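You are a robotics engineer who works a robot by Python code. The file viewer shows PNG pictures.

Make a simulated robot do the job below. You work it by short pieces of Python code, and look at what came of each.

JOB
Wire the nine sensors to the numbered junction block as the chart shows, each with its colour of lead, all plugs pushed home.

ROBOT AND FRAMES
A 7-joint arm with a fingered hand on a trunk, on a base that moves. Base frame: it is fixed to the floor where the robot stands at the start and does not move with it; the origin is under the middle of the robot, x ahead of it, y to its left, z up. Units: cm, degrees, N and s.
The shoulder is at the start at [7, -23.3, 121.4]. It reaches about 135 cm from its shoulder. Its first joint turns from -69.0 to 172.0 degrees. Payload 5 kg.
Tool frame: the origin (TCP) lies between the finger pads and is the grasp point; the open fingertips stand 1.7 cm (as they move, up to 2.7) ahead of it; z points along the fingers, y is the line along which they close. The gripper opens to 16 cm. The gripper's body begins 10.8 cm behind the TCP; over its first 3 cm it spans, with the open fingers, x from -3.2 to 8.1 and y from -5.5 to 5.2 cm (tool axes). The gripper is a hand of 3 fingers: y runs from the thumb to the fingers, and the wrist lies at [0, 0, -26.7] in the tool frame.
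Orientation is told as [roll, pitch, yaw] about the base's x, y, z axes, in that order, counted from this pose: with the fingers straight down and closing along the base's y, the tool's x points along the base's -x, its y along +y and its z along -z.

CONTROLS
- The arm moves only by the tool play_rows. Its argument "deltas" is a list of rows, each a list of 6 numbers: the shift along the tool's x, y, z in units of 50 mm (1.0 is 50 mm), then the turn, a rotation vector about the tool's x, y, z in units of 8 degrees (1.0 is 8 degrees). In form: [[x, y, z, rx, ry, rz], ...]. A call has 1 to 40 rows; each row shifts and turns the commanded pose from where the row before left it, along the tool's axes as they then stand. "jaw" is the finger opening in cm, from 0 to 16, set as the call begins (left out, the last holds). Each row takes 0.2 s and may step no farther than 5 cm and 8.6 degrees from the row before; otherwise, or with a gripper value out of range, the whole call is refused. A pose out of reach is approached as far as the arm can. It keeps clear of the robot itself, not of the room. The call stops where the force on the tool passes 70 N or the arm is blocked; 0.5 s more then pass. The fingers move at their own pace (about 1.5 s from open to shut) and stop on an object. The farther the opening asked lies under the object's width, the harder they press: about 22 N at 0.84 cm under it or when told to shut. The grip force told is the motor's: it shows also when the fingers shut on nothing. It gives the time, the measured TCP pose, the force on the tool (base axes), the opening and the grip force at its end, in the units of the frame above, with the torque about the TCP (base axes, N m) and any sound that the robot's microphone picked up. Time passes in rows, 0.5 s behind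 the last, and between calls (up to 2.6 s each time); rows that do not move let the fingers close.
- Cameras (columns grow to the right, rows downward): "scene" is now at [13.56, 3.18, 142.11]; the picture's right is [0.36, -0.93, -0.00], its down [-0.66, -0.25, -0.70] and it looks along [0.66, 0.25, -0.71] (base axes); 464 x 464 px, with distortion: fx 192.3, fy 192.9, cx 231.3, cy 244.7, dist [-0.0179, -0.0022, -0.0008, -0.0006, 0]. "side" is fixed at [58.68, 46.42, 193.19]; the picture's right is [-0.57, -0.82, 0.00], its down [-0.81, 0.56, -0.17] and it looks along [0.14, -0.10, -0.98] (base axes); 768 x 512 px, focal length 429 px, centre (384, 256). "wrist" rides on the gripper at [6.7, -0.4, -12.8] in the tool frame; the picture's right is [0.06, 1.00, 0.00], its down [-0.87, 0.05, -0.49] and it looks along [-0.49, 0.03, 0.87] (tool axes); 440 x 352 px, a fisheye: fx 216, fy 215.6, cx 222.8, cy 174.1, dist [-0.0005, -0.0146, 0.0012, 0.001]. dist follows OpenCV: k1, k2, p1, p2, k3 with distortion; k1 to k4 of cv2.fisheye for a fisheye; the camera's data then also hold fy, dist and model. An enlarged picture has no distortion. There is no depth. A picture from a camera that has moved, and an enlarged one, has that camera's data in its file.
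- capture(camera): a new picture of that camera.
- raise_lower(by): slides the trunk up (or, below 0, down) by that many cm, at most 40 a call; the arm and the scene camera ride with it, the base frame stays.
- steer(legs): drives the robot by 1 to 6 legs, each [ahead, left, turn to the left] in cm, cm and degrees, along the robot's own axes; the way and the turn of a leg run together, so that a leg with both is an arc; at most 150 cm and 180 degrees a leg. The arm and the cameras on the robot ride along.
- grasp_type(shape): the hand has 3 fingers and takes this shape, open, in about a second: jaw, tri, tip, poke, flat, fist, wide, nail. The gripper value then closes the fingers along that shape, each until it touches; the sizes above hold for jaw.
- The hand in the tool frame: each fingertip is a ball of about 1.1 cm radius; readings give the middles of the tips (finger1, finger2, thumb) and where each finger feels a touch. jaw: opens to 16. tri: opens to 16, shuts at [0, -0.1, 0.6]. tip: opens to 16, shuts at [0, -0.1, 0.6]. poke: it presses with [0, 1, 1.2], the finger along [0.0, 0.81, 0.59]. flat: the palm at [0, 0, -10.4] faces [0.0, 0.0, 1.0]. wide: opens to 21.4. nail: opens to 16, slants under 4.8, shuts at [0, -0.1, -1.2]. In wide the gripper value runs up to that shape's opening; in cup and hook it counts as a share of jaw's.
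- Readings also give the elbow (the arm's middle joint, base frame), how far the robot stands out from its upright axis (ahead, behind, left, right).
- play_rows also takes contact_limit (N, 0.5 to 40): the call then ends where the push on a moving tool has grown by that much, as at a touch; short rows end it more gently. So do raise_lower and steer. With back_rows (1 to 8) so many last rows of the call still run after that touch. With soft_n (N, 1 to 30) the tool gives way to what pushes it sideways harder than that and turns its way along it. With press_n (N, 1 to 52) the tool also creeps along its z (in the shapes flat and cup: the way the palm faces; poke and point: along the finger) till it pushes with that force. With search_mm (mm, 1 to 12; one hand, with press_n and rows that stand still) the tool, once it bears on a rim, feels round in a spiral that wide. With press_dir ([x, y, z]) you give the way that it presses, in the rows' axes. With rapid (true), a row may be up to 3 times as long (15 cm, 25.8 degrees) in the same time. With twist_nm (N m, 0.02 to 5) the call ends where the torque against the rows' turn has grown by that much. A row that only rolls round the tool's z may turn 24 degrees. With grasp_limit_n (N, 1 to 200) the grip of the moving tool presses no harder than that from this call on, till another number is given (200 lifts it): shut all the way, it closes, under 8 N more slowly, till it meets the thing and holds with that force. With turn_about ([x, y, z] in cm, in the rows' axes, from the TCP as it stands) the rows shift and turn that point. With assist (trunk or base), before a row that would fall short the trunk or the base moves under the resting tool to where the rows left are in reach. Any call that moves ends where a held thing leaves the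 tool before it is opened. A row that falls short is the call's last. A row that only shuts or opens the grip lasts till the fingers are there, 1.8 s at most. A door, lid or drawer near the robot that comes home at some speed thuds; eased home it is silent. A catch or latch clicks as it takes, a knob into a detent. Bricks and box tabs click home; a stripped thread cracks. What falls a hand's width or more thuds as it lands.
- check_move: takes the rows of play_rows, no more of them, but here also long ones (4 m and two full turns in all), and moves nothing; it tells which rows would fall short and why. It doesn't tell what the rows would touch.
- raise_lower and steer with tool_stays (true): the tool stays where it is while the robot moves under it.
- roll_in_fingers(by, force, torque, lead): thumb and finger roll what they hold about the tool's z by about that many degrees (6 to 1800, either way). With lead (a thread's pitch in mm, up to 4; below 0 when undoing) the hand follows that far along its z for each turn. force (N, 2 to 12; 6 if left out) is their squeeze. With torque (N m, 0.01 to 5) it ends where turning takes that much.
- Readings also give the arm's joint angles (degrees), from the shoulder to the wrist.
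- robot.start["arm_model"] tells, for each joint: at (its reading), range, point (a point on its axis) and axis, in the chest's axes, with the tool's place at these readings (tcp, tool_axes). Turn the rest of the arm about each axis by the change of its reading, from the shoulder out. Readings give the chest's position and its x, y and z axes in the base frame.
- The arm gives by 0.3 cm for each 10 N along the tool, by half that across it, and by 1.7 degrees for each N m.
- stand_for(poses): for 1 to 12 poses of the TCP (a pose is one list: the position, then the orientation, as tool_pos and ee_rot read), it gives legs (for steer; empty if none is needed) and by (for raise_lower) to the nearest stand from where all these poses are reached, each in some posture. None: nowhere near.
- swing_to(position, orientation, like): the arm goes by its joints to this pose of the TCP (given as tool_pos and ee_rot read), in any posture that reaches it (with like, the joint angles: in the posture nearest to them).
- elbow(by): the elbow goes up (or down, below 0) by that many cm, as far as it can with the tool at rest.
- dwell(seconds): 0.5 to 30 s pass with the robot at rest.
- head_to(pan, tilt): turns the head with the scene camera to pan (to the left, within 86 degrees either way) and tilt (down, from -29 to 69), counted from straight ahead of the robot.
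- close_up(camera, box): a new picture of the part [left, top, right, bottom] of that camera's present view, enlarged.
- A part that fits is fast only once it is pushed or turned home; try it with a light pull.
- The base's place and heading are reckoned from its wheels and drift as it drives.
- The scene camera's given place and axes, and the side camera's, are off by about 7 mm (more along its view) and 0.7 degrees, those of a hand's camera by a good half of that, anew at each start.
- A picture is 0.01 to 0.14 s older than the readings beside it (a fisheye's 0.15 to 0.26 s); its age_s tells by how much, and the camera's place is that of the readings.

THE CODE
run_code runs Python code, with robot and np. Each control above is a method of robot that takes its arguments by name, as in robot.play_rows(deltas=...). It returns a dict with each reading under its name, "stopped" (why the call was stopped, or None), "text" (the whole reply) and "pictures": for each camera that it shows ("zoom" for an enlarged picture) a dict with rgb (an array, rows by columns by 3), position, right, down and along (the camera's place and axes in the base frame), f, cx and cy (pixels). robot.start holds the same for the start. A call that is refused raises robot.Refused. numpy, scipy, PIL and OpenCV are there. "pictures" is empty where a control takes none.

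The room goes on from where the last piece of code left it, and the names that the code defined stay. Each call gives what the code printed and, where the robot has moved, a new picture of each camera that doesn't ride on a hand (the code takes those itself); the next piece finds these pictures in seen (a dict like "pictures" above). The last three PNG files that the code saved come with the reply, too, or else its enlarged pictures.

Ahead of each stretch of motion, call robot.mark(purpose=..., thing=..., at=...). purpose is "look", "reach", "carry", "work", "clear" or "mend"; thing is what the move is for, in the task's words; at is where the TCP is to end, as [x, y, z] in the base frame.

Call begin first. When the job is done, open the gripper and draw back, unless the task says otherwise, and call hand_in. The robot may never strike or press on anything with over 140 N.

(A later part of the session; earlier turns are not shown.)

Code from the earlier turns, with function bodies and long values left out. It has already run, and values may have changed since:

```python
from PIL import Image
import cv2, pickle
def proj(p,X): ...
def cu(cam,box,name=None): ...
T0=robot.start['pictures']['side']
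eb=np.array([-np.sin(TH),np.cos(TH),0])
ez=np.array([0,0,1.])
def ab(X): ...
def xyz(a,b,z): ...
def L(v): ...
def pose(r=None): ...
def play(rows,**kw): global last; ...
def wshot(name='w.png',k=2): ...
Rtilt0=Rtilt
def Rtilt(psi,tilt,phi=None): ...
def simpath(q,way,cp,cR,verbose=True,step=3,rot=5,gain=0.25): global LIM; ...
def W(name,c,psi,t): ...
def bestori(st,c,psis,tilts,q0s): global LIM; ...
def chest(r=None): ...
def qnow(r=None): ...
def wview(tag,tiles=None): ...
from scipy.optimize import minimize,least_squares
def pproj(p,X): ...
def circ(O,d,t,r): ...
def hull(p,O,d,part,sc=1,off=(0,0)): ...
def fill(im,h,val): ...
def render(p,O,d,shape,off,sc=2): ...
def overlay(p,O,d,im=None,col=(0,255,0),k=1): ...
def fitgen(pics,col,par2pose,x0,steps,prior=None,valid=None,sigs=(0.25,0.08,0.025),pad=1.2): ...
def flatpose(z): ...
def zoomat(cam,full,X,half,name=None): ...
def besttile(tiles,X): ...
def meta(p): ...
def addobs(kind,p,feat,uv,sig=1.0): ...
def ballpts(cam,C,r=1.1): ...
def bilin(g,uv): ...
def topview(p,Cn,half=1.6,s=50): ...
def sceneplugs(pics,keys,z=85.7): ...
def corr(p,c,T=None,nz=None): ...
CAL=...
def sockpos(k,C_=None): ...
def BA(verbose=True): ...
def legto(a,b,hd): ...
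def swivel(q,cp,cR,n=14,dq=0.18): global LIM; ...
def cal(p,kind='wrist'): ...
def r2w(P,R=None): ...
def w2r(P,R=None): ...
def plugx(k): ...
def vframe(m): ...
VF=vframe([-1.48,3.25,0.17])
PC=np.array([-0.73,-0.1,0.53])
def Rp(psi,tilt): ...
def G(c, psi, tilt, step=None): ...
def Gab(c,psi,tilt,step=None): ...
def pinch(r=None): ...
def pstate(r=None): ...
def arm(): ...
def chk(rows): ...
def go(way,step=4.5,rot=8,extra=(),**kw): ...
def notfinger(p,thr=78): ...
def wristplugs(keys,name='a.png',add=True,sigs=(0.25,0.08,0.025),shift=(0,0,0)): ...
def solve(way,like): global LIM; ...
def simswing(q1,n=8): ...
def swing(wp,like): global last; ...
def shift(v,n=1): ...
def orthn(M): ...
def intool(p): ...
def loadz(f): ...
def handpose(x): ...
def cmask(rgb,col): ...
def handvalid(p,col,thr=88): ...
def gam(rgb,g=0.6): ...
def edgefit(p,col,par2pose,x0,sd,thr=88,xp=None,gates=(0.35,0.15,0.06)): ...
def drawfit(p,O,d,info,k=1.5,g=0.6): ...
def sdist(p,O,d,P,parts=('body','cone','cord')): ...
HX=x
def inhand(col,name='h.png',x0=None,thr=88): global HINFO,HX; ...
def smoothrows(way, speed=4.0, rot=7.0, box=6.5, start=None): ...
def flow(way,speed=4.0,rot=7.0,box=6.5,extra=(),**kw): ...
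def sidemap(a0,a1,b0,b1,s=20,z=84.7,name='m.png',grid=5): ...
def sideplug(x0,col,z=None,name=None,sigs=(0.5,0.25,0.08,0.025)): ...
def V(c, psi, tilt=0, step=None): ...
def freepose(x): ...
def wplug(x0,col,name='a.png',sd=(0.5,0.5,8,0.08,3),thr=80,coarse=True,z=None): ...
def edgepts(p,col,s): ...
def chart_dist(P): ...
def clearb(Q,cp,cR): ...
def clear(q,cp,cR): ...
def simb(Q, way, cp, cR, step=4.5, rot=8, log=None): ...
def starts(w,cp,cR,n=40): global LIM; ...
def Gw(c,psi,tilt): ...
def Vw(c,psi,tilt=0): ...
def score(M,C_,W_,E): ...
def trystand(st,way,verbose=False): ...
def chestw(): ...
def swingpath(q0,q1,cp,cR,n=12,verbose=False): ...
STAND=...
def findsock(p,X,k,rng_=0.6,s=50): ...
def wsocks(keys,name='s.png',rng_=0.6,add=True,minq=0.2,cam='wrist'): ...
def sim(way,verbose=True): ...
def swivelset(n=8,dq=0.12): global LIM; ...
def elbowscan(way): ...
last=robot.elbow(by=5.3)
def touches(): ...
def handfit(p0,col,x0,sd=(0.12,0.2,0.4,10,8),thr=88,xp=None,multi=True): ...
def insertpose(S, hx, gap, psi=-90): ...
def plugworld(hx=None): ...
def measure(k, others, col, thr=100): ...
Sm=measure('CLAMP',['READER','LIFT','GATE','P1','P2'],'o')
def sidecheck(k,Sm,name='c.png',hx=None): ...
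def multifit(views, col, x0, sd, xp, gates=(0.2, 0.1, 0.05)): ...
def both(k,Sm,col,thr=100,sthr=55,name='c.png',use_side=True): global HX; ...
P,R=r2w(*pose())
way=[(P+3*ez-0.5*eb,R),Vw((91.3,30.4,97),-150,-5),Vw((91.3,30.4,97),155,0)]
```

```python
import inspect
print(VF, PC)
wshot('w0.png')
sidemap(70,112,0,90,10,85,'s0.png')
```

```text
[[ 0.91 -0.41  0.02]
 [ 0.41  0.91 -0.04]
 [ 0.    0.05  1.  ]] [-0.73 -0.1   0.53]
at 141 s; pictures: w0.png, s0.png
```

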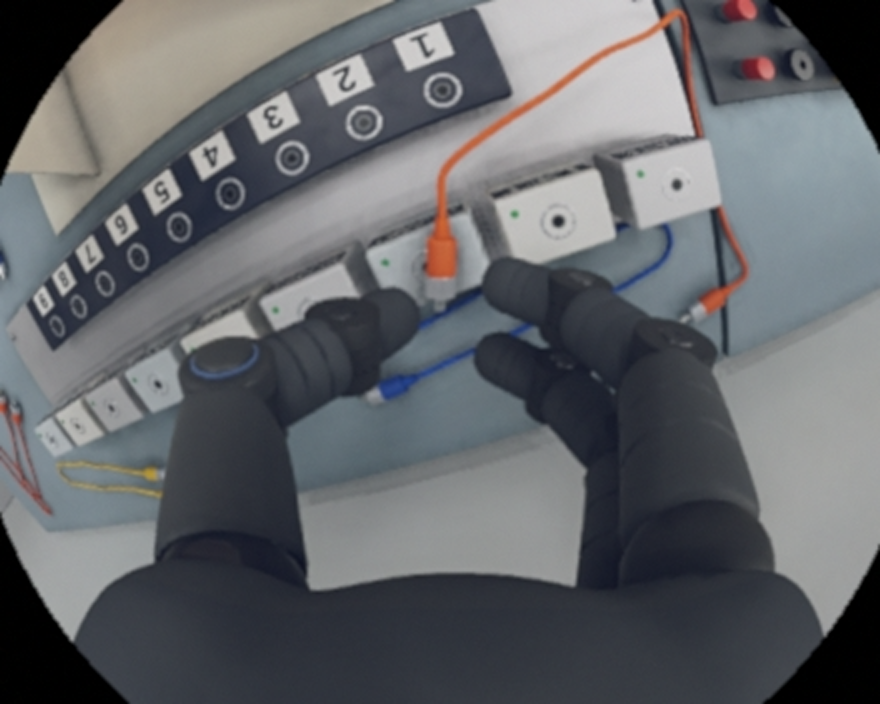

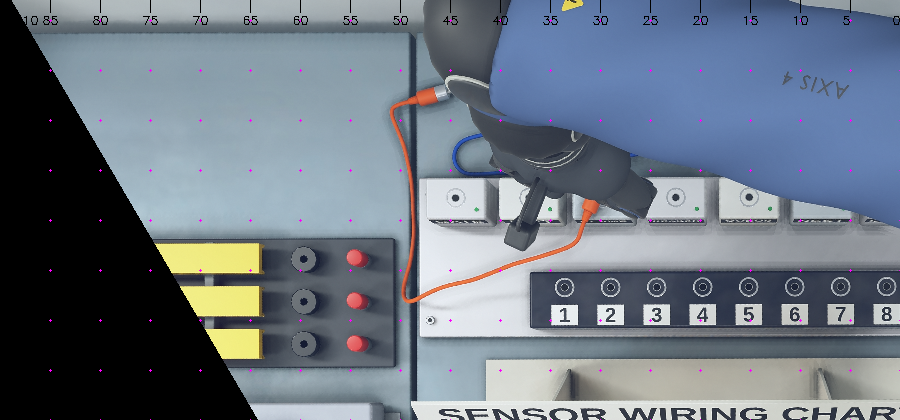

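```python
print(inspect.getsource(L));print(last.keys());print(last['text'])
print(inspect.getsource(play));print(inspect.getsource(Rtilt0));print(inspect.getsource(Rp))
print(robot.start['arm_model'])
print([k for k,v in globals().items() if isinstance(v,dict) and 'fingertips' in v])
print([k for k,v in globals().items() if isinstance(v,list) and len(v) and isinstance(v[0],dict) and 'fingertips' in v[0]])
import os;print(sorted(os.listdir('.')));print(os.cpu_count())
```

```text
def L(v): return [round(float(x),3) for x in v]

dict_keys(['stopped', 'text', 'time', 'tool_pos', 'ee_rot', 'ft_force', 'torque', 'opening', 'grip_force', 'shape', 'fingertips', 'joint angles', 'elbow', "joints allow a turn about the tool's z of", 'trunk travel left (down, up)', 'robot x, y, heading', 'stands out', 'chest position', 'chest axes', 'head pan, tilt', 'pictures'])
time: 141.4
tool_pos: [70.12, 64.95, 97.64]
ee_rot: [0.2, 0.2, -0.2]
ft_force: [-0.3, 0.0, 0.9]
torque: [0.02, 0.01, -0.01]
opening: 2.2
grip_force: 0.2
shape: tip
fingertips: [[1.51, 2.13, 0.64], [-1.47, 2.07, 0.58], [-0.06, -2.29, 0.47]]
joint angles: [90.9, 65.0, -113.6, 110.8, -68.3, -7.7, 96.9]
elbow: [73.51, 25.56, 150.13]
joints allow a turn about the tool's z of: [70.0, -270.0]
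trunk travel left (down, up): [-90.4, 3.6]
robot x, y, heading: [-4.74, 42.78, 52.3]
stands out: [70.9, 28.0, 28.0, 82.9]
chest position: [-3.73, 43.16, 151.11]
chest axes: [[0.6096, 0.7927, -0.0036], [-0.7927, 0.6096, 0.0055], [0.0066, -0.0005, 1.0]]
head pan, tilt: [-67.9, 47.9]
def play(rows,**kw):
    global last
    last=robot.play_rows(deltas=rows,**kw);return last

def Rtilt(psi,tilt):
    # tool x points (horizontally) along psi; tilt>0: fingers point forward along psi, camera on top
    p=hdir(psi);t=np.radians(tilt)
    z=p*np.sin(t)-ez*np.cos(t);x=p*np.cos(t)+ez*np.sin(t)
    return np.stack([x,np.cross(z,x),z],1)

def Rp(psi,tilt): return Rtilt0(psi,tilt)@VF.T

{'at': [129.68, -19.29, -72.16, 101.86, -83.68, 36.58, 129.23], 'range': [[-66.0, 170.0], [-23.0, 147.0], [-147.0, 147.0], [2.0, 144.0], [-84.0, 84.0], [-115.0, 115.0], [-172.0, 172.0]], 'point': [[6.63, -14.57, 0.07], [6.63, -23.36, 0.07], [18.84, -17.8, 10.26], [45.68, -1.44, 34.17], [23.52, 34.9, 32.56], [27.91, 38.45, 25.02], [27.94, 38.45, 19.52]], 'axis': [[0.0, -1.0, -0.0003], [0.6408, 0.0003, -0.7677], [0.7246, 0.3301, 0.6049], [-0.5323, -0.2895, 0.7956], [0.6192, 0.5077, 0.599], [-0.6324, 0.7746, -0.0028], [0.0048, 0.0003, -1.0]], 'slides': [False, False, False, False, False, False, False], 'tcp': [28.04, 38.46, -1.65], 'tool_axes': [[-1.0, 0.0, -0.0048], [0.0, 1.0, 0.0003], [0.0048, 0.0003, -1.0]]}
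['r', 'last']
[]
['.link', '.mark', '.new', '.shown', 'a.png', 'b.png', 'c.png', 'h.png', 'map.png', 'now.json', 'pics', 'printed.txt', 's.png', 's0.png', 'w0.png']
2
at 141 s; pictures: none, as the robot has not moved
```

```python
LOG=[]
def play(rows,**kw):
    global last
    last=robot.play_rows(deltas=rows,**kw);LOG.append({k:v for k,v in last.items() if k not in('pictures',)});return last
import time
PR=np.array([[-0.9,0,0.25],[0,3.0,0.73],[3.0,5.0,0.22]])
def cylsdf(t,rho,pr):
    dt=np.abs(t-(pr[0]+pr[1])/2)-(pr[1]-pr[0])/2;dr=rho-pr[2]
    return np.minimum(np.maximum(dt,dr),0)+np.hypot(np.maximum(dt,0),np.maximum(dr,0))
def sdfp(P,X,d):
    # P (B,n,3)
    v=P-X[:,None];t=(v*d[:,None]).sum(-1);rho=np.linalg.norm(v-t[...,None]*d[:,None],axis=-1)
    return np.min([cylsdf(t,rho,pr) for pr in PR],0)
class Q:
    def __init__(s,X,d,N=5,mu=1.0,muc=0.4,rb=1.05,eps=0.012,tq=0.3):
        s.X=np.array(X,float);s.d=np.array(d,float);s.f=np.array([-2.0,1.7,1.7,1.8]);s.N=N;s.mu=mu;s.muc=muc;s.rb=rb;s.eps=eps;s.C=np.array([[50.,0,0]]);s.tq=tq;s.fr=None
    def unpack(s,x):
        c=s.X+1.5*s.d;w=x[:,3:6];d=s.d+np.cross(w,s.d)+0.5*np.cross(w,np.cross(w,s.d));d/=np.linalg.norm(d,axis=1)[:,None];X=c+x[:,:3]-1.5*d;f=s.f+x[:,6:]
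        B=np.zeros((len(x),3,3));B[:,:,0]=[0,1.48,-1.48];B[:,:,1]=f[:,:3];return X,d,f,B
    def E(s,x,C,dC):
        X,d,f,B=s.unpack(x)
        e=0.5*125*(np.maximum(s.rb-sdfp(B,X,d),0)**2).sum(1)+0.5*200*(np.maximum(-sdfp(np.broadcast_to(C,(len(x),)+C.shape),X,d),0)**2).sum(1)
        e+=2*s.N*f[:,3]+0.5*18*(f[:,0]+f[:,3])**2+0.5*9*((f[:,1:3]-f[:,3:])**2).sum(1)+0.5*3.0*(x**2).sum(1)+s.tq*d[:,2]
        if s.fr is not None:
            for kind,i,P,n,lam in s.fr:
                v=x[:,:3]+np.cross(x[:,3:6],P-(s.X+1.5*s.d))
                if kind=='b': v=v-x[:,6+i,None]*np.array([0,1,0]);sp=0.08*(x[:,3:6]@n);mu=s.mu
                else: v=v-dC;sp=0;mu=s.muc
                v=v-(v@n)[:,None]*n;e+=mu*lam*np.sqrt((v**2).sum(1)+sp**2+s.eps**2)
        return e
    def contacts(s,x,C):
        X,d,f,B=s.unpack(x[None]);out=[]
        for kind,Ps,r,k in (('b',B[0],s.rb,125),('c',C,0,200)):
            sd=sdfp(Ps[None],X,d)[0]
            for i in np.nonzero(sd<r)[0]:
                n=(sdfp((Ps[i]+1e-4*np.eye(3))[None],X,d)[0]-sd[i])/1e-4;n/=np.linalg.norm(n)+1e-9;out.append((kind,i,Ps[i]-n*sd[i],n,k*(r-sd[i])))
        return out
    def step(s,C):
        dC=(C[0]-s.C[0]) if len(C)==len(s.C) else np.zeros(3);near=sdfp(C[None],s.X[None],s.d[None])[0]<0.4;near[0]=True;Cn=C[near];x=np.zeros(10);I=np.eye(10);h=2e-4
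        ii,jj=np.triu_indices(10);D=np.vstack([np.zeros(10),h*I,-h*I,h*(I[ii]+I[jj])])
        for outer in range(2):
            for it in range(12):
                e=s.E(x+D,Cn,dC);g=(e[1:11]-e[11:21])/(2*h);H=np.zeros((10,10));H[ii,jj]=(e[21:]-e[1+ii]-e[1+jj]+e[0])/h/h;H=H+H.T-np.diag(np.diag(H))
                w,Vv=np.linalg.eigh(H);p=-Vv@((Vv.T@g)/np.maximum(np.abs(w),1.0));p*=min(1,0.2/np.abs(p).max());al=0.5**np.arange(10);ee=s.E(x+al[:,None]*p,Cn,dC);k=ee.argmin()
                if ee[k]>=e[0]-1e-7:break
                x=x+al[k]*p
            s.fr=s.contacts(x,Cn)
        X,d,f,B=s.unpack(x[None]);s.X,s.d,s.f,s.C=X[0],d[0],f[0],C;s.B=B[0]
    def rep(s):
        t0=-s.X[2]/s.d[2] if abs(s.d[2])>0.3 else np.nan;fc=sum(c[4]*c[3] for c in s.fr if c[0]=='c');lam={c[1]:c[4] for c in s.fr if c[0]=='b'}
        return 'theta %5.1f lat %5.1f t0 %.2f at %s f %s lam %s Fc %.1f'%(np.degrees(np.arctan2(s.d[2],-s.d[0])),np.degrees(np.arcsin(s.d[1])),t0,(s.X+t0*s.d)[:2].round(2),s.f[:3].round(2),[round(lam.get(i,0),1) for i in range(3)],np.linalg.norm(fc))
def cornerpts(v,al):
    a=np.radians(al);e=[np.array([-np.cos(a+k),-np.sin(a+k),0]) for k in (np.pi/4,-np.pi/4)]
    return np.vstack([v+np.arange(0,4.5,0.25)[:,None]*[0,0,-1.]]+[v+np.arange(0.15,3,0.15)[:,None]*ee for ee in e]),e
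def trial(X,d,path,al=25,nset=25,every=12,**kw):
    q=Q(X,d,**kw);q.N=0.3;X0,d0=q.X.copy(),q.d.copy();tq=q.tq;q.tq=0
    for i in range(12): q.step(q.C);q.X[2]=X0[2];q.d=d0.copy() if abs(d0[2])>0.1 else q.d*[1,1,0]/np.linalg.norm(q.d[:2])
    q.N=kw.get('N',5);q.tq=tq
    for i in range(8): q.step(q.C)
    if every:print('start',q.rep(),'z',q.X[2]+1.5*q.d[2])
    path=np.array(path);s=np.r_[0,np.cumsum(np.linalg.norm(np.diff(path,axis=0),axis=1))];cl=9
    for i,u in enumerate(np.linspace(0,s[-1],int(s[-1]/0.06))):
        v=np.array([np.interp(u,s,path[:,j]) for j in range(3)]);C,e=cornerpts(v,al);q.step(C)
        for b in q.B: w=np.array([-(b-v)@e[0],-(b-v)@e[1],(b-v)[2]]);cl=min(cl,np.linalg.norm(np.maximum(w,0)))
        if every and i%every==0:print('  v',v.round(2),q.rep())
    r1=q.rep();q.C=np.array([[50.,0,0]]);q.fr=[c for c in q.fr if c[0]=='b'];q.N=12
    for i in range(nset): q.step(q.C)
    print('END',r1,'cl %.2f'%cl,'\n   free',q.rep());return q
def arc(r=2.0,lat=0.0,al=25,th0=-50,zt=1.4,fin=(-0.62,-0.45)):
    pts=[]
    for th in np.radians(np.linspace(th0,45,8)):
        k=(th-np.radians(th0))/np.radians(45-th0);pts.append([-0.35*k-r*np.cos(th),lat-0.35*k,r*np.sin(th)])
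    return pts+[[fin[0],fin[1],zt]]
t_=time.time();q=trial([1.4,0,-0.55],[-1,0,0],arc());print(time.time()-t_)
```

```text
start theta  -1.4 lat  -0.2 t0 nan at [nan nan] f [-1.64  1.66  1.63] lam [np.float64(4.7), np.float64(2.5), np.float64(2.2)] Fc 0.0 z -0.6055914773778498
  v [-1.29  0.   -1.53] theta  -1.4 lat  -0.2 t0 nan at [nan nan] f [-1.64  1.66  1.63] lam [np.float64(4.7), np.float64(2.5), np.float64(2.2)] Fc 0.0
  v [-1.78 -0.07 -1.01] theta  20.3 lat  -0.9 t0 3.92 at [-2.51  0.08] f [-1.4   1.26  1.8 ] lam [np.float64(3.6), np.float64(0.4), np.float64(5.8)] Fc 3.0
  v [-2.11 -0.15 -0.36] theta  26.7 lat -13.8 t0 3.74 at [-2.26 -0.36] f [-1.32  1.07  1.57] lam [np.float64(5.2), np.float64(0.2), np.float64(5.0)] Fc 0.0
  v [-2.18 -0.22  0.35] theta  49.8 lat -14.0 t0 3.16 at [-1.67 -0.31] f [-1.25  0.97  1.51] lam [np.float64(5.6), 0, np.float64(5.2)] Fc 0.5
  v [-2.   -0.3   1.05] theta  78.0 lat  -4.7 t0 2.87 at [-1.39 -0.23] f [-1.12  0.88  1.51] lam [np.float64(18.3), 0, np.float64(5.5)] Fc 23.8
  v [-1.47 -0.38  1.41] theta  81.4 lat  -8.1 t0 2.67 at [-0.87 -0.74] f [-2.16  1.55  1.55] lam [np.float64(14.7), 0, 0] Fc 14.9
  v [-0.74 -0.44  1.4 ] theta  91.4 lat  -0.9 t0 2.62 at [-0.74  0.28] f [-1.29  1.11  1.84] lam [np.float64(4.6), 0, np.float64(7.0)] Fc 3.2
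END theta  91.8 lat  -0.6 t0 2.62 at [-0.74  0.26] f [-1.31  1.11  1.82] lam [np.float64(4.7), 0, np.float64(6.9)] Fc 2.5 cl 0.88 
   free theta  92.5 lat   0.7 t0 2.62 at [-0.73  0.34] f [-1.17  0.5   1.83] lam [np.float64(13.4), 0, np.float64(13.4)] Fc 0.0
3.2821593284606934
at 141 s; pictures: none, as the robot has not moved
```

```python
def sdfp(P,X,d):
    v=P-X[:,None];t=(v*d[:,None]).sum(-1);rho=np.linalg.norm(v-t[...,None]*d[:,None],axis=-1)
    cone=np.maximum((rho-(0.73-0.45*(t-3.0)))*0.912,rho-0.73);body=np.minimum(np.maximum(-t,cone),0)+np.hypot(np.maximum(-t,0),np.maximum(cone,0))
    return np.min([body,cylsdf(t,rho,PR[0]),cylsdf(t,rho,PR[2])],0)
def cornerpts(v,al):
    a=np.radians(al);e=[np.array([-np.cos(a+k),-np.sin(a+k),0]) for k in (np.pi/4,-np.pi/4)]
    return np.vstack([v+np.arange(0,4.2,0.2)[:,None]*[0,0,-1.]]+[v+np.arange(0.1,2.4,0.1)[:,None]*ee for ee in e]),e
def scen(tilt=30,t=1.5,D=0.45,yaw=25,lat=0,du=0,dz=0,al=27,push=-0.1,every=0,**kw):
    def fr(a): a=np.radians(a);return np.array([np.cos(a),np.sin(a),0]),np.array([-np.sin(a),np.cos(a),0])
    u,w=fr(yaw);th=np.radians(tilt);d=-u*np.cos(th)+ez*np.sin(th);c=np.array([-0.74,0.14,0]);X=c-D*(u*np.sin(th)+ez*np.cos(th))-t*d
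    u,w=fr(al);path=[c+(a+du)*u+(lat+l)*w+(z+dz)*ez for a,z,l in [(-1.5,-1.6,0),(-1.8,-0.2,0),(-1.6,0.7,0),(-1.2,1.2,0),(-0.6,1.2,0),(push,1.2,-0.1)]]
    print('--',tilt,t,D,yaw,'err',lat,du,dz,kw);return trial(X,d,path,al=al,every=every,**kw)
np.set_printoptions(precision=2,suppress=True,legacy='1.25')
scen(every=10)
for e in ((0.25,0,0),(-0.25,0,0),(0,0.25,0.25),(0,-0.25,-0.25)): scen(lat=e[0],du=e[1],dz=e[2])
scen(tilt=0,D=0.55,yaw=12,every=10)
scen(tilt=0,D=0.55,yaw=12,lat=0.25);scen(tilt=0,D=0.55,yaw=12,lat=-0.25)
```

```text
-- 30 1.5 0.45 25 err 0 0 0 {}
start theta  25.2 lat -24.9 t0 2.55 at [-1.8  -0.42] f [-1.38  1.13  1.63] lam [5.1, 0.4, 5.1] Fc 0.0 z -0.4041739820279956
  v [-2.08 -0.54 -1.6 ] theta  25.0 lat -24.9 t0 2.56 at [-1.82 -0.42] f [-1.38  1.13  1.63] lam [5.1, 0.4, 5.1] Fc 0.0
  v [-2.19 -0.6  -1.  ] theta  23.0 lat -25.2 t0 2.76 at [-2.   -0.52] f [-1.36  1.11  1.62] lam [5.1, 0.4, 5.1] Fc 0.0
  v [-2.31 -0.66 -0.4 ] theta  35.0 lat -23.0 t0 2.36 at [-1.65 -0.33] f [-1.33  1.06  1.62] lam [5.3, 0, 5.3] Fc 0.4
  v [-2.27 -0.64  0.2 ] theta  59.0 lat -15.3 t0 2.03 at [-1.36 -0.17] f [-1.31  1.04  1.61] lam [5.3, 0, 5.3] Fc 0.5
  v [-2.11 -0.56  0.78] theta  79.8 lat  -5.7 t0 1.90 at [-1.31 -0.15] f [-1.3   1.02  1.59] lam [5.3, 0, 5.3] Fc 0.5
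  v [-1.75 -0.37  1.2 ] theta  90.0 lat  -0.2 t0 1.83 at [-1.27  0.17] f [-0.95  0.9   1.86] lam [11.2, 0, 8.7] Fc 16.3
  v [-1.2  -0.11  1.2 ] theta  90.3 lat  -0.2 t0 1.84 at [-0.98  0.58] f [-1.07  1.06  2.21] lam [0, 0, 9.8] Fc 9.9
END theta  91.0 lat  -0.2 t0 1.84 at [-0.72  0.73] f [-1.13  1.13  2.25] lam [0, 0, 9.8] Fc 9.9 cl 1.10 
   free theta  91.3 lat   0.3 t0 1.84 at [-0.7   0.35] f [-1.17  0.5   1.83] lam [13.4, 0, 13.4] Fc 0.0
-- 30 1.5 0.45 25 err 0.25 0 0 {}
END theta  92.8 lat   3.4 t0 1.87 at [-0.33 -0.22] f [-1.88  1.32  1.32] lam [11.2, 0, 0] Fc 11.2 cl 0.86 
   free theta  94.1 lat   2.9 t0 1.89 at [-0.37  0.53] f [-1.11  0.44  1.78] lam [13.0, 0, 13.0] Fc 0.0
-- 30 1.5 0.45 25 err -0.25 0 0 {}
END theta 108.2 lat   9.5 t0 1.82 at [-1.09  0.37] f [-1.02  0.98  2.03] lam [2.1, 0, 10.1] Fc 8.1 cl 0.89 
   free theta 107.6 lat   8.9 t0 1.68 at [-1.23  0.08] f [-1.08  0.41  1.75] lam [12.9, 0, 12.9] Fc 0.0
-- 30 1.5 0.45 25 err 0 0.25 0.25 {}
END theta  87.2 lat   1.7 t0 1.72 at [-0.19  0.74] f [-1.03  1.22  1.88] lam [0.3, 5.8, 7.6] Fc 9.7 cl 0.89 
   free theta  88.7 lat   0.6 t0 1.72 at [-0.18  0.47] f [-1.21  0.88  1.53] lam [12.1, 8.1, 12.6] Fc 0.0
-- 30 1.5 0.45 25 err 0 -0.25 -0.25 {}
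END theta  91.3 lat  -0.2 t0 1.88 at [-0.89  0.61] f [-1.08  1.08  2.21] lam [0, 0, 9.8] Fc 9.8 cl 1.26 
   free theta 102.3 lat -10.3 t0 2.04 at [ -0.1  -37.86] f [ 37.38 -37.04 -36.65] lam [0, 1.2, 2.6] Fc 0.0
-- 0 1.5 0.55 12 err 0 0 0 {}
start theta   8.6 lat -21.2 t0 nan at [nan nan] f [-1.25  1.16  1.36] lam [4.1, 1.3, 3.4] Fc 0.0 z -0.9247304981532217
  v [-2.08 -0.54 -1.6 ] theta   8.5 lat -21.4 t0 nan at [nan nan] f [-1.25  1.14  1.35] lam [4.1, 1.3, 3.4] Fc 0.0
  v [-2.19 -0.6  -1.  ] theta  36.2 lat -22.4 t0 3.37 at [-2.37 -0.71] f [-1.04  0.79  1.38] lam [4.9, 0, 5.4] Fc 1.3
  v [-2.31 -0.66 -0.4 ] theta  68.9 lat -11.3 t0 2.66 at [-1.74 -0.43] f [-0.95  0.71  1.34] lam [4.9, 0, 5.5] Fc 2.2
  v [-2.27 -0.64  0.2 ] theta  89.4 lat   0.6 t0 2.45 at [-1.63 -0.3 ] f [-0.73  0.59  1.41] lam [12.3, 0, 7.4] Fc 13.2
  v [-2.11 -0.56  0.78] theta  89.1 lat   0.6 t0 2.42 at [-1.6  -0.05] f [-0.47  0.5   1.64] lam [15.5, 0, 10.5] Fc 20.2
  v [-1.75 -0.37  1.2 ] theta  86.9 lat   0.2 t0 2.40 at [-1.62  0.33] f [-0.25  0.46  1.99] lam [7.7, 0, 14.0] Fc 19.5
  v [-1.2  -0.11  1.2 ] theta  86.3 lat  -1.3 t0 2.41 at [-1.37  0.59] f [-1.15  1.14  2.28] lam [0, 0, 10.3] Fc 10.3
END theta  89.6 lat  -0.5 t0 2.41 at [-1.19  0.61] f [-1.18  1.18  2.28] lam [0, 0, 10.1] Fc 9.7 cl 1.11 
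   free theta -97.9 lat -14.8 t0 -0.22 at [-0.95 -1.08] f [ 48.15 -47.81 -47.81] lam [0, 0, 0] Fc 0.0
-- 0 1.5 0.55 12 err 0.25 0 0 {}
END theta -83.1 lat -24.1 t0 -0.45 at [-1.41 -3.61] f [ 17.81 -17.67 -17.67] lam [0, 0, 0] Fc 0.0 cl 0.64 
   free theta -89.4 lat  -2.3 t0 -0.27 at [-1.6  -4.33] f [ 67.86 -67.53 -67.53] lam [0, 0, 0] Fc 0.0
-- 0 1.5 0.55 12 err -0.25 0 0 {}
END theta 106.6 lat  10.8 t0 2.43 at [-1.45  0.16] f [-0.88  0.84  1.88] lam [1.2, 0, 10.9] Fc 12.9 cl 0.84 
   free theta -110.5 lat -48.4 t0 -0.80 at [ -0.99 -20.28] f [ 43.47 -43.14 -43.14] lam [0, 0, 0] Fc 0.0
at 141 s; pictures: none, as the robot has not moved
```

```python
class Q2(Q):
    box=None
    def E(s,x,C,dC):
        e=Q.E(s,x,C,dC)
        if s.box is not None:
            X,d,f,B=s.unpack(x);v,ee=s.box;w=np.stack([-(B-v)@ee[0],-(B-v)@ee[1],(B-v)[...,2]],-1);sd=np.linalg.norm(np.maximum(w,0),axis=-1)+np.minimum(w.max(-1),0)
            e=e+0.5*125*(np.maximum(s.rb-sd,0)**2).sum(1)
        return e
def trial2(t,path,al=25,D=0.55,N=5,every=0,nset=20,N2=12,**kw):
    q=Q2([t,0,-D],[-1,0,0],N=0.5,**kw);tq=q.tq;q.tq=0
    for i in range(24):
        q.N=0.5 if i<16 else N;q.step(q.C);q.d=q.d*[1,1,0]/np.linalg.norm(q.d[:2]);q.X[2]=-D
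    q.tq=tq
    for i in range(4): q.step(q.C)
    if every:print('start',q.rep(),'z',q.X[2]+1.5*q.d[2])
    path=np.array(path);s=np.r_[0,np.cumsum(np.linalg.norm(np.diff(path,axis=0),axis=1))];fm=0
    for i,u in enumerate(np.linspace(0,s[-1],int(s[-1]/0.06))):
        v=np.array([np.interp(u,s,path[:,j]) for j in range(3)]);C,e=cornerpts(v,al);q.box=(v,e);q.step(C);fm=max(fm,np.linalg.norm(sum(c[4]*c[3] for c in q.fr if c[0]=='c')))
        if every and i%every==0:print('  v',v.round(2),q.rep())
    r1=q.rep();q.C=np.array([[50.,0,0]]);q.box=None;q.fr=[c for c in q.fr if c[0]=='b'];q.N=N2
    for i in range(nset): q.step(q.C)
    print('END ',r1,'Fmax %.1f'%fm,'\nfree',q.rep());return q
def pB(p=-0.95,y=-0.15,dp=0,dy=0,dz=0): return np.array([[p,y,-1.6],[p-0.05,y,0.0],[p,y-0.05,0.8],[-0.7,-0.4,1.3]])+[dp,dy,dz]
trial2(2.3,pB(),every=6)
trial2(1.9,pB(),every=6)
```

```text
start theta  -0.3 lat   9.3 t0 nan at [nan nan] f [-1.58  1.54  1.61] lam [4.6, 2.1, 2.6] Fc 0.0 z -0.5646264441457884
  v [-0.95 -0.15 -1.6 ] theta  -0.4 lat   9.1 t0 nan at [nan nan] f [-1.57  1.55  1.6 ] lam [4.6, 2.2, 2.6] Fc 0.0
  v [-0.96 -0.15 -1.23] theta  -0.9 lat   8.2 t0 nan at [nan nan] f [-1.56  1.56  1.56] lam [4.7, 2.4, 2.3] Fc 0.0
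  v [-0.97 -0.15 -0.85] theta  -0.1 lat   9.1 t0 nan at [nan nan] f [-1.45  1.64  1.68] lam [3.7, 3.4, 4.0] Fc 6.9
  v [-0.99 -0.15 -0.48] theta   0.5 lat  11.1 t0 nan at [nan nan] f [-1.44  1.62  1.73] lam [3.1, 3.1, 3.7] Fc 4.9
  v [-1.   -0.15 -0.1 ] theta   0.7 lat  11.6 t0 nan at [nan nan] f [-1.46  1.58  1.7 ] lam [3.3, 2.8, 3.6] Fc 3.8
  v [-0.98 -0.17  0.27] theta   0.7 lat  11.5 t0 nan at [nan nan] f [-1.46  1.55  1.66] lam [3.5, 2.7, 3.3] Fc 3.2
  v [-0.96 -0.19  0.64] theta   0.7 lat  11.2 t0 nan at [nan nan] f [-1.46  1.54  1.62] lam [3.7, 2.6, 3.1] Fc 2.6
  v [-0.86 -0.27  0.98] theta   0.5 lat  10.6 t0 nan at [nan nan] f [-1.46  1.53  1.57] lam [3.9, 2.6, 2.7] Fc 2.0
  v [-0.7 -0.4  1.3] theta   0.0 lat  10.0 t0 nan at [nan nan] f [-1.47  1.51  1.51] lam [3.4, 2.6, 2.2] Fc 2.1
END  theta   0.0 lat  10.0 t0 nan at [nan nan] f [-1.47  1.51  1.51] lam [3.4, 2.6, 2.2] Fc 2.1 Fmax 6.9 
free theta -63.7 lat   8.5 t0 -0.47 at [ 2.33 -8.04] f [ 36.65 -36.32 -36.32] lam [0, 0, 0] Fc 0.0
start theta  -0.1 lat   4.0 t0 nan at [nan nan] f [-1.62  1.6   1.65] lam [4.7, 2.2, 2.6] Fc 0.0 z -0.5660048065213263
  v [-0.95 -0.15 -1.6 ] theta  -0.2 lat   4.0 t0 nan at [nan nan] f [-1.62  1.6   1.65] lam [4.7, 2.2, 2.6] Fc 0.0
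  v [-0.96 -0.15 -1.23] theta   1.0 lat   4.4 t0 nan at [nan nan] f [-1.58  1.6   1.66] lam [5.8, 1.9, 4.2] Fc 7.9
  v [-0.97 -0.15 -0.85] theta  14.0 lat   6.5 t0 nan at [nan nan] f [-1.51  1.58  1.85] lam [4.3, 1.7, 4.9] Fc 10.2
  v [-0.99 -0.15 -0.48] theta  27.1 lat   8.4 t0 3.14 at [-0.99  0.45] f [-1.4   1.51  1.98] lam [2.4, 1.3, 5.7] Fc 8.4
  v [-1.   -0.15 -0.1 ] theta  46.5 lat   9.5 t0 3.00 at [-0.75  0.5 ] f [-1.28  1.16  1.99] lam [2.5, 0, 7.5] Fc 5.1
  v [-0.98 -0.17  0.27] theta  65.0 lat  11.7 t0 3.02 at [-0.64  0.45] f [-1.3   1.12  1.87] lam [3.6, 0, 6.6] Fc 3.6
  v [-0.96 -0.19  0.64] theta  75.2 lat  14.1 t0 3.04 at [-0.56  0.43] f [-1.31  1.11  1.81] lam [4.3, 0, 6.1] Fc 3.5
  v [-0.86 -0.27  0.98] theta  74.4 lat  12.0 t0 3.05 at [-0.53  0.39] f [-1.34  1.11  1.75] lam [4.8, 0, 5.9] Fc 2.2
  v [-0.7 -0.4  1.3] theta  71.2 lat   9.2 t0 3.05 at [-0.52  0.32] f [-1.41  1.12  1.67] lam [3.7, 0, 5.0] Fc 1.9
END  theta  71.2 lat   9.2 t0 3.05 at [-0.52  0.32] f [-1.41  1.12  1.67] lam [3.7, 0, 5.0] Fc 1.9 Fmax 10.8 
free theta  66.0 lat   3.6 t0 3.07 at [-0.5   0.52] f [-1.11  0.44  1.77] lam [12.9, 0, 13.2] Fc 0.0
at 141 s; pictures: none, as the robot has not moved
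```

```python
z=cu('wrist',[80,100,400,330],'a.png')
print(z['rgb'].shape,z['f'],z['cx'],z['cy'])
```

```text
(440, 440, 3) 171.9 177.3 145.8
at 141 s; pictures: a.png
```

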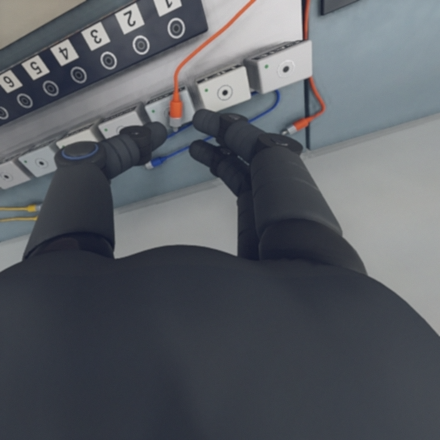

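```python
w=robot.capture(camera='wrist')['pictures']['wrist'];wt=intool(w)
def bp(p,uv,x):
    s=least_squares(lambda y:proj(p,np.array([x,y[0],y[1]]))[0]-np.array(uv),[0,-1.0]);return np.r_[x,s.x]
for n,uv,x in [('thumb tip',(390,315),0),('thumb j1',(352,312),1.05),('thumb j2',(222,355),1.3),('f1 tip',(510,280),1.5),('f1 j1',(578,280),2.45),('f1 j2',(680,335),2.65),('thumb base',(230,560),0),('f1 base',(680,560),1.5)]:
    print(n,bp(wt,np.array(uv)/2,x))
BA()
z=cu('wrist',[90,95,370,215]);Image.fromarray(z['rgb']).resize((1100,1100),Image.LANCZOS).crop((0,200,1100,900)).save('a.png')
z=cu('side',[200,130,330,250],'b.png')
z=cu('scene',[130,150,330,350],'c.png')
```

```text
thumb tip [ 0.   -2.27  0.91]
thumb j1 [ 1.05 -3.24 -1.23]
thumb j2 [ 1.3  -6.09 -4.74]
f1 tip [1.5  2.08 1.44]
f1 j1 [ 2.45  3.97 -0.62]
f1 j2 [ 2.65  5.71 -4.61]
thumb base [ 0.   -4.1  -9.75]
f1 base [  1.5    3.46 -10.35]
   side 0 36 rms 0.15 max 0.56 None
   wrist 0 11 rms 0.23 max 0.66 [-0.    0.02 -0.04 -0.01 -0.    0.  ]
   scene 0 15 rms 0.26 max 0.51 [-0.01  0.    0.    0.   -0.02  0.  ]
   scene 0 8 rms 0.17 max 0.35 [ 0.01  0.   -0.   -0.    0.02  0.  ]
   wrist 1 11 rms 0.23 max 0.52 [-0.03 -0.06  0.02  0.04 -0.01 -0.03]
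   wrist 1 4 rms 0.40 max 0.74 [ 0.09 -0.   -0.01  0.    0.03  0.03]
   wrist 1 4 rms 0.28 max 0.50 [-0.11  0.08 -0.01 -0.02 -0.03  0.  ]
   wrist 1 3 rms 0.15 max 0.21 [ 0.04 -0.02  0.    0.01  0.01  0.  ]
   wrist 2 1 rms 0.18 max 0.21 [-0.02  0.01  0.01 -0.01 -0.01 -0.01]
   wrist 2 3 rms 0.12 max 0.16 [ 0.02 -0.    0.    0.    0.01  0.  ]
side [-0.084, 0.32, -0.054, -0.315, -0.187, -0.033] +- [0.38 0.34 0.16 0.14 0.15 0.21]
wrist [0.005, 0.291, -0.719, -0.047, -0.21, -0.27] +- [0.13 0.11 0.09 0.12 0.19 0.18]
scene [-0.198, 0.335, 0.605, -0.15, -0.011, 0.085] +- [0.32 0.29 0.3  0.16 0.19 0.18]
z [84.744, 90.019, 87.393] +- [0.06 0.1  0.11]
row [91.215, 15.289, 0.181, 7.0, 4.5, -8.309, 0.012] +- [0.24 0.17 0.21 0.   0.   0.02 0.02]
T {0: [0.0, 0.0, 0.0], 1: [-0.07, 1.23, 0.2], 2: [-0.03, 1.0, 0.26]}
at 141 s; pictures: a.png, b.png, c.png
```

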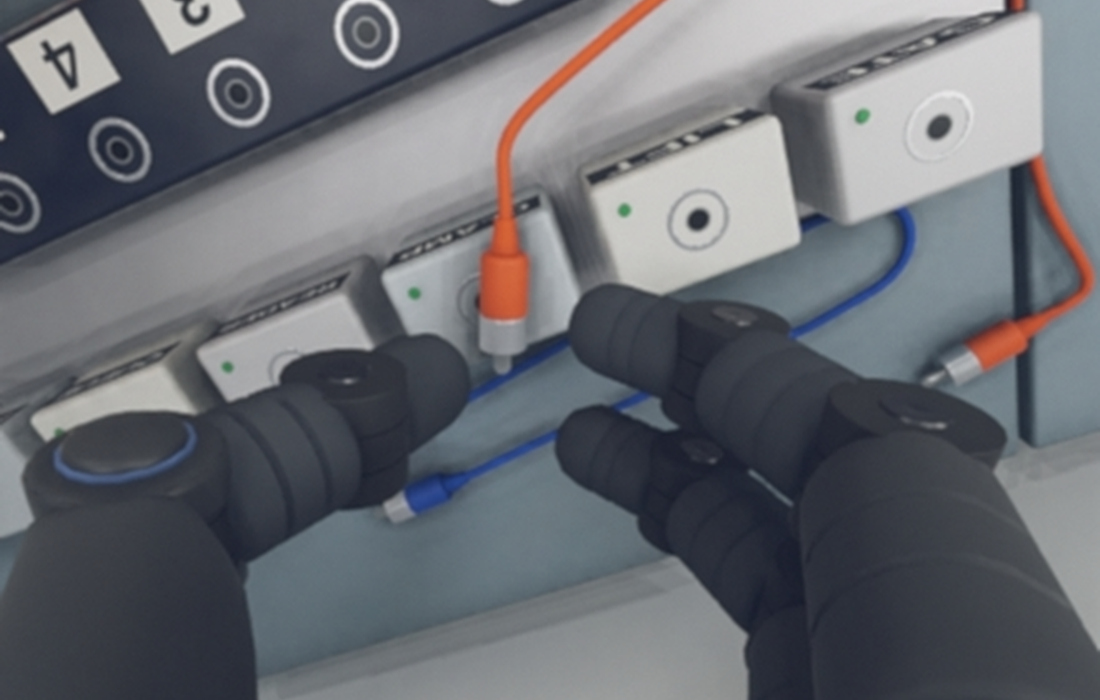

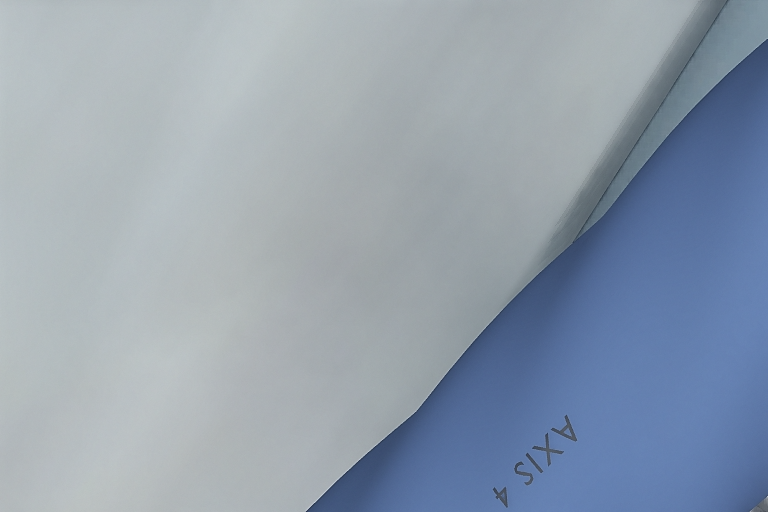

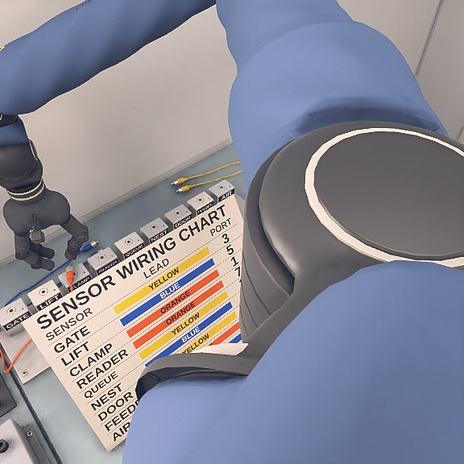

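```python
xX=wplug([92.8,29.9,-25],'o',z=90.76,thr=60)
w=cal(robot.capture(camera='wrist')['pictures']['wrist']);ims=[]
def sensview(p,k,s=60):
    S=sockpos(k);im=topview(p,S,4.0,s);im=np.ascontiguousarray(im);c=im.shape[0]/2-0.5
    for v in (-3,-2,2,3):
        cv2.line(im,(int(c+v*s),0),(int(c+v*s),25),(255,0,255),1);cv2.line(im,(0,int(c+v*s)),(25,int(c+v*s)),(255,0,255),1)
    for u in (-3,3):
        for v in (-2.1,2.1): cv2.drawMarker(im,(int(round(c+u*s)),int(round(c+v*s))),(255,0,0),cv2.MARKER_CROSS,20,1)
    cv2.drawMarker(im,(int(c),int(c)),(0,255,0),cv2.MARKER_CROSS,10,1);return im
for k in ['LIFT','GATE']: ims.append(sensview(cal(zoomat('wrist',w,sockpos(k),50)),k))
ims2=[sensview(cal(zoomat('side',cal(T0,'side'),sockpos(k),42),'side'),k) for k in ['GATE','READER']]
Image.fromarray(np.vstack([np.hstack(ims),np.hstack(ims2)])).save('b.png')
```

```text
wrist fit [ 92.8   29.42 -22.49  91.     1.99] n 444 rms 0.007 sd [0.01 0.01 0.11 0.07 1.  ]
at 141 s; pictures: a.png, b.png
```

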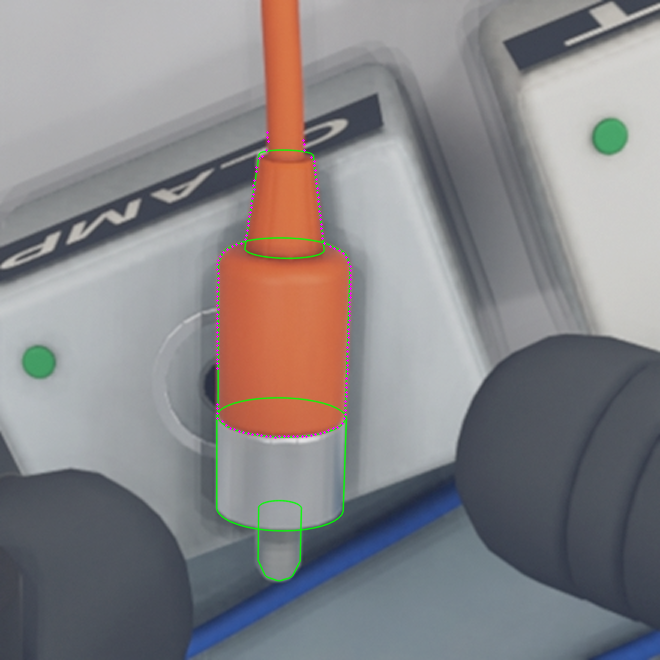

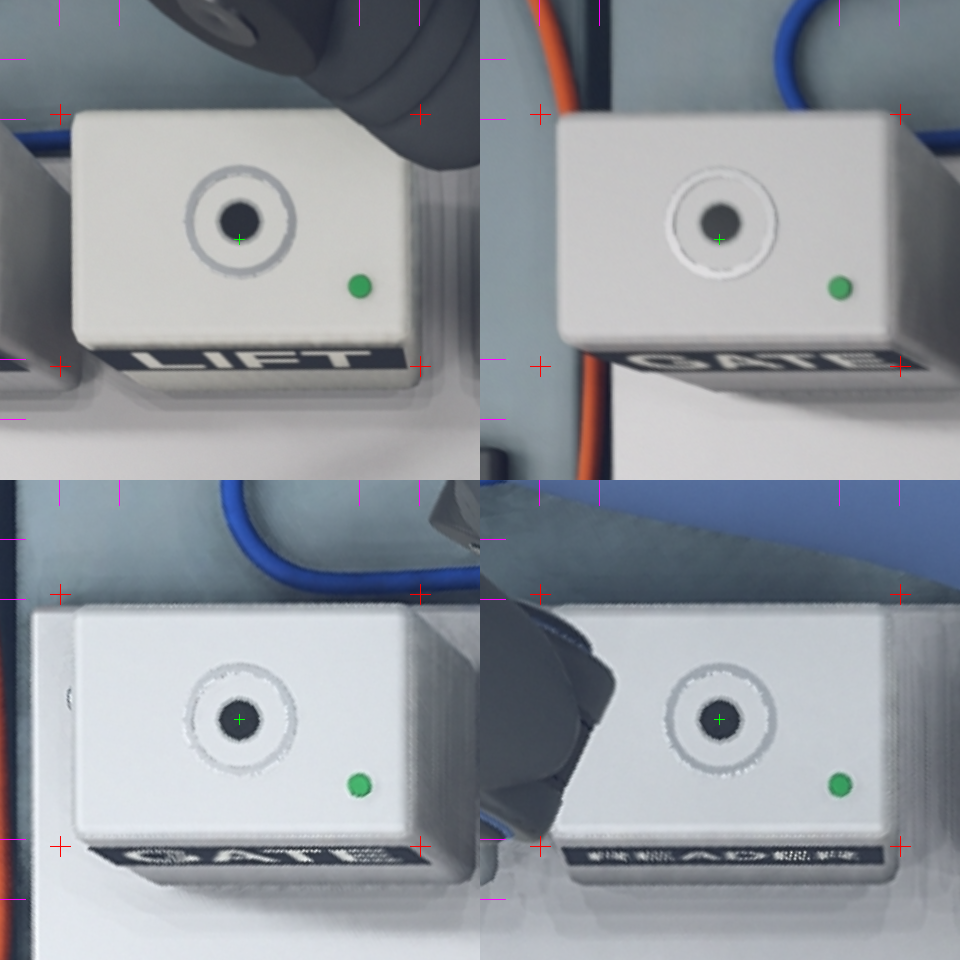

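```python
def tipsview(name='h.png',box=(170,120,290,200),r_=0.95):
    p=intool(cu('wrist',box));k=2.2;im=cv2.resize(p['rgb'],None,fx=k,fy=k,interpolation=cv2.INTER_CUBIC);im=(255*(im/255.)**0.6).astype(np.uint8)
    for T in np.array(last['fingertips']):
        v=T-p['position'];v/=np.linalg.norm(v);e1=np.cross(v,[0,1,0]);e1/=np.linalg.norm(e1);e2=np.cross(v,e1)
        for rr,c in ((r_,(0,255,0)),(1.1,(255,0,255))):
            for a in np.linspace(0,6.283,60):
                u=(pproj(p,T+rr*(np.cos(a)*e1+np.sin(a)*e2))+0.5)*k-0.5;cv2.circle(im,(int(u[0]),int(u[1])),1,c,-1)
    Image.fromarray(im).save(name)
tipsview()
wsocks(['GATE','LIFT','P1','P2','P3','P4','P5','QUEUE','NEST'],add=False)
print(pose(),r2w(*pose())[0])
```

```text
GATE off [ 0.29 -0.01] q 0.61
   LIFT off [ 0.31 -0.01] q 0.65
   P1 off [ 0.32 -0.03] q 0.81
   P2 off [ 0.33 -0.04] q 0.81
   P3 off [ 0.34 -0.05] q 0.79
   P4 off [ 0.35 -0.05] q 0.71
   P5 off [ 0.37 -0.06] q 0.71
   QUEUE off [-0.39  0.11] q 0.11
   NEST off [0.39 0.  ] q 0.54
(array([70.12, 64.95, 97.64]), array([[-1.,  0., -0.],
       [ 0.,  1.,  0.],
       [ 0.,  0., -1.]])) [69.99 65.95 97.64]
at 141 s; pictures: h.png, s.png
```

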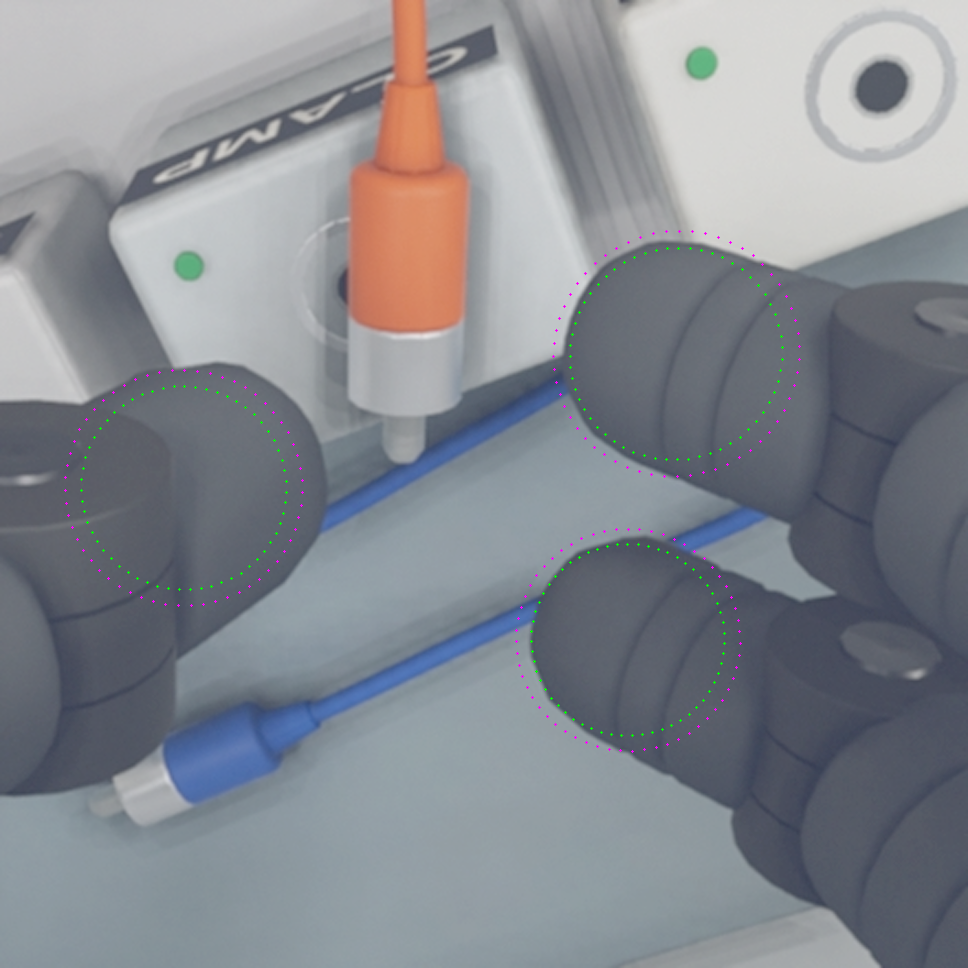

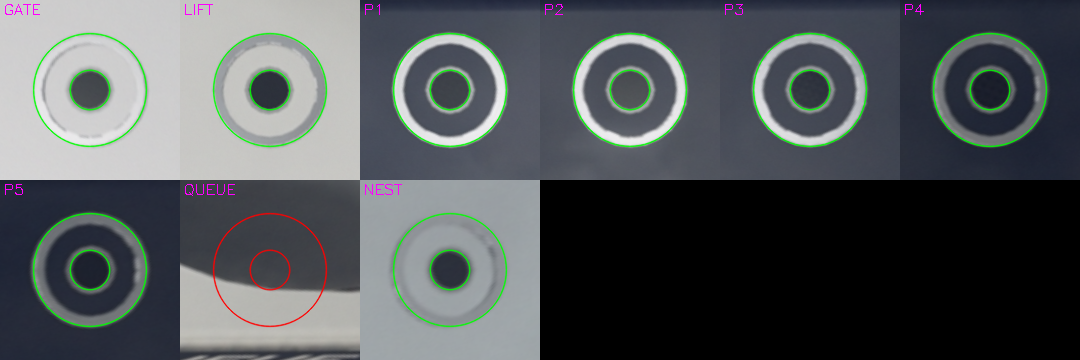

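```python
def rereg(keys,name=None,rng_=0.7,minq=0.35):
    # shift this stand's frame so that the sockets seen from the hand lie where the model has them
    obs=wsocks(keys,name=name,rng_=rng_,add=False,minq=minq);T=CAL['T'][STAND].copy()
    if not obs: print('no sockets');return
    def res(y):
        out=[]
        for k,p0,uv in obs: out+=list((pproj(corr(p0,CAL['wrist'],T+y[:3]),sockpos(k)+y[3]*ez)-uv)*1200/p0['f'])
        return np.r_[out,y/np.array([1,1,0.15,0.05])]
    s=least_squares(res,np.zeros(4),loss='soft_l1',f_scale=2.0);CAL['T'][STAND]=T+s.x[:3];print('rereg',s.x,'px',np.abs(s.fun[:-4]).max().round(1),'T',CAL['T'][STAND])
rereg(['GATE','LIFT','P1','P2','P3','P4','P5','NEST'])
xX=wplug([92.6,29.4,-22.5,90.76,0],'o',thr=60,sd=(0.5,0.5,8,0.02,1),name=None)
cX=np.r_[xX[:2]-1.7*np.array([np.cos(np.radians(xX[2])),np.sin(np.radians(xX[2]))]),91.2];print(cX)
way=[Vw((91.3,30.3,98),220),Vw((91.2,30.2,98),290),Gw(cX+[0,0,4.5],xX[2],28),Gw(cX,xX[2],28),Gw((94.9,29.3,90.3),0,-10),Gw((94.4,29.3,89.2),0,-10),Gw((94.6,29.3,94),0,-10),Gw((91.6,29.3,94),0,-10)]
sim(way)
print(ab(r2w(last['elbow'])))
```

```text
GATE off [ 0.29 -0.01] q 0.60
   LIFT off [ 0.31 -0.01] q 0.65
   P1 off [ 0.32 -0.03] q 0.80
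   P2 off [ 0.33 -0.04] q 0.81
   P3 off [ 0.34 -0.05] q 0.79
   P4 off [ 0.35 -0.05] q 0.74
   P5 off [ 0.37 -0.06] q 0.71
   NEST off [0.39 0.  ] q 0.53
rereg [-0.37 -0.12 -0.17  0.01] px 1.0 T [-0.39  0.88  0.09]
wrist fit [ 92.49  29.42 -22.64  90.83  -0.29] n 460 rms 0.009 sd [0.01 0.01 0.1  0.05 0.73]
[90.92 30.07 91.2 ]
    [91. 30. 99.] [  95.   64. -118.  111.  -67.   -6.   33.] m 16 chart 13.9 wall 13.0
    [91. 30. 99.] [  98.   63. -122.  111.  -65.   -6.  -37.] m 17 chart 14.0 wall 13.0
    [91. 30. 96.] [  98.   51. -134.  120.  -71.  -37.  -84.] m 13 chart 6.3 wall 13.8
    [91. 30. 92.] [  94.   49. -134.  116.  -67.  -39.  -86.] m 13 chart 4.4 wall 19.1
    [96. 30. 91.] [  96.   53. -132.   93.  -59.    9. -138.] m 14 chart 7.4 wall 4.8
    [95. 30. 90.] [  95.   53. -132.   93.  -58.    9. -138.] m 15 chart 21.3 wall 5.2
    [95. 30. 94.] [  99.   54. -132.   96.  -62.   10. -137.] m 15 chart 20.7 wall 5.1
    [92. 30. 94.] [  99.   56. -132.  100.  -62.    8. -135.] m 15 chart 17.7 wall 7.8
[ 77.47  -6.95 150.13]
at 141 s; pictures: 342_zoom.png, 343_zoom.png, 345_zoom.png
```

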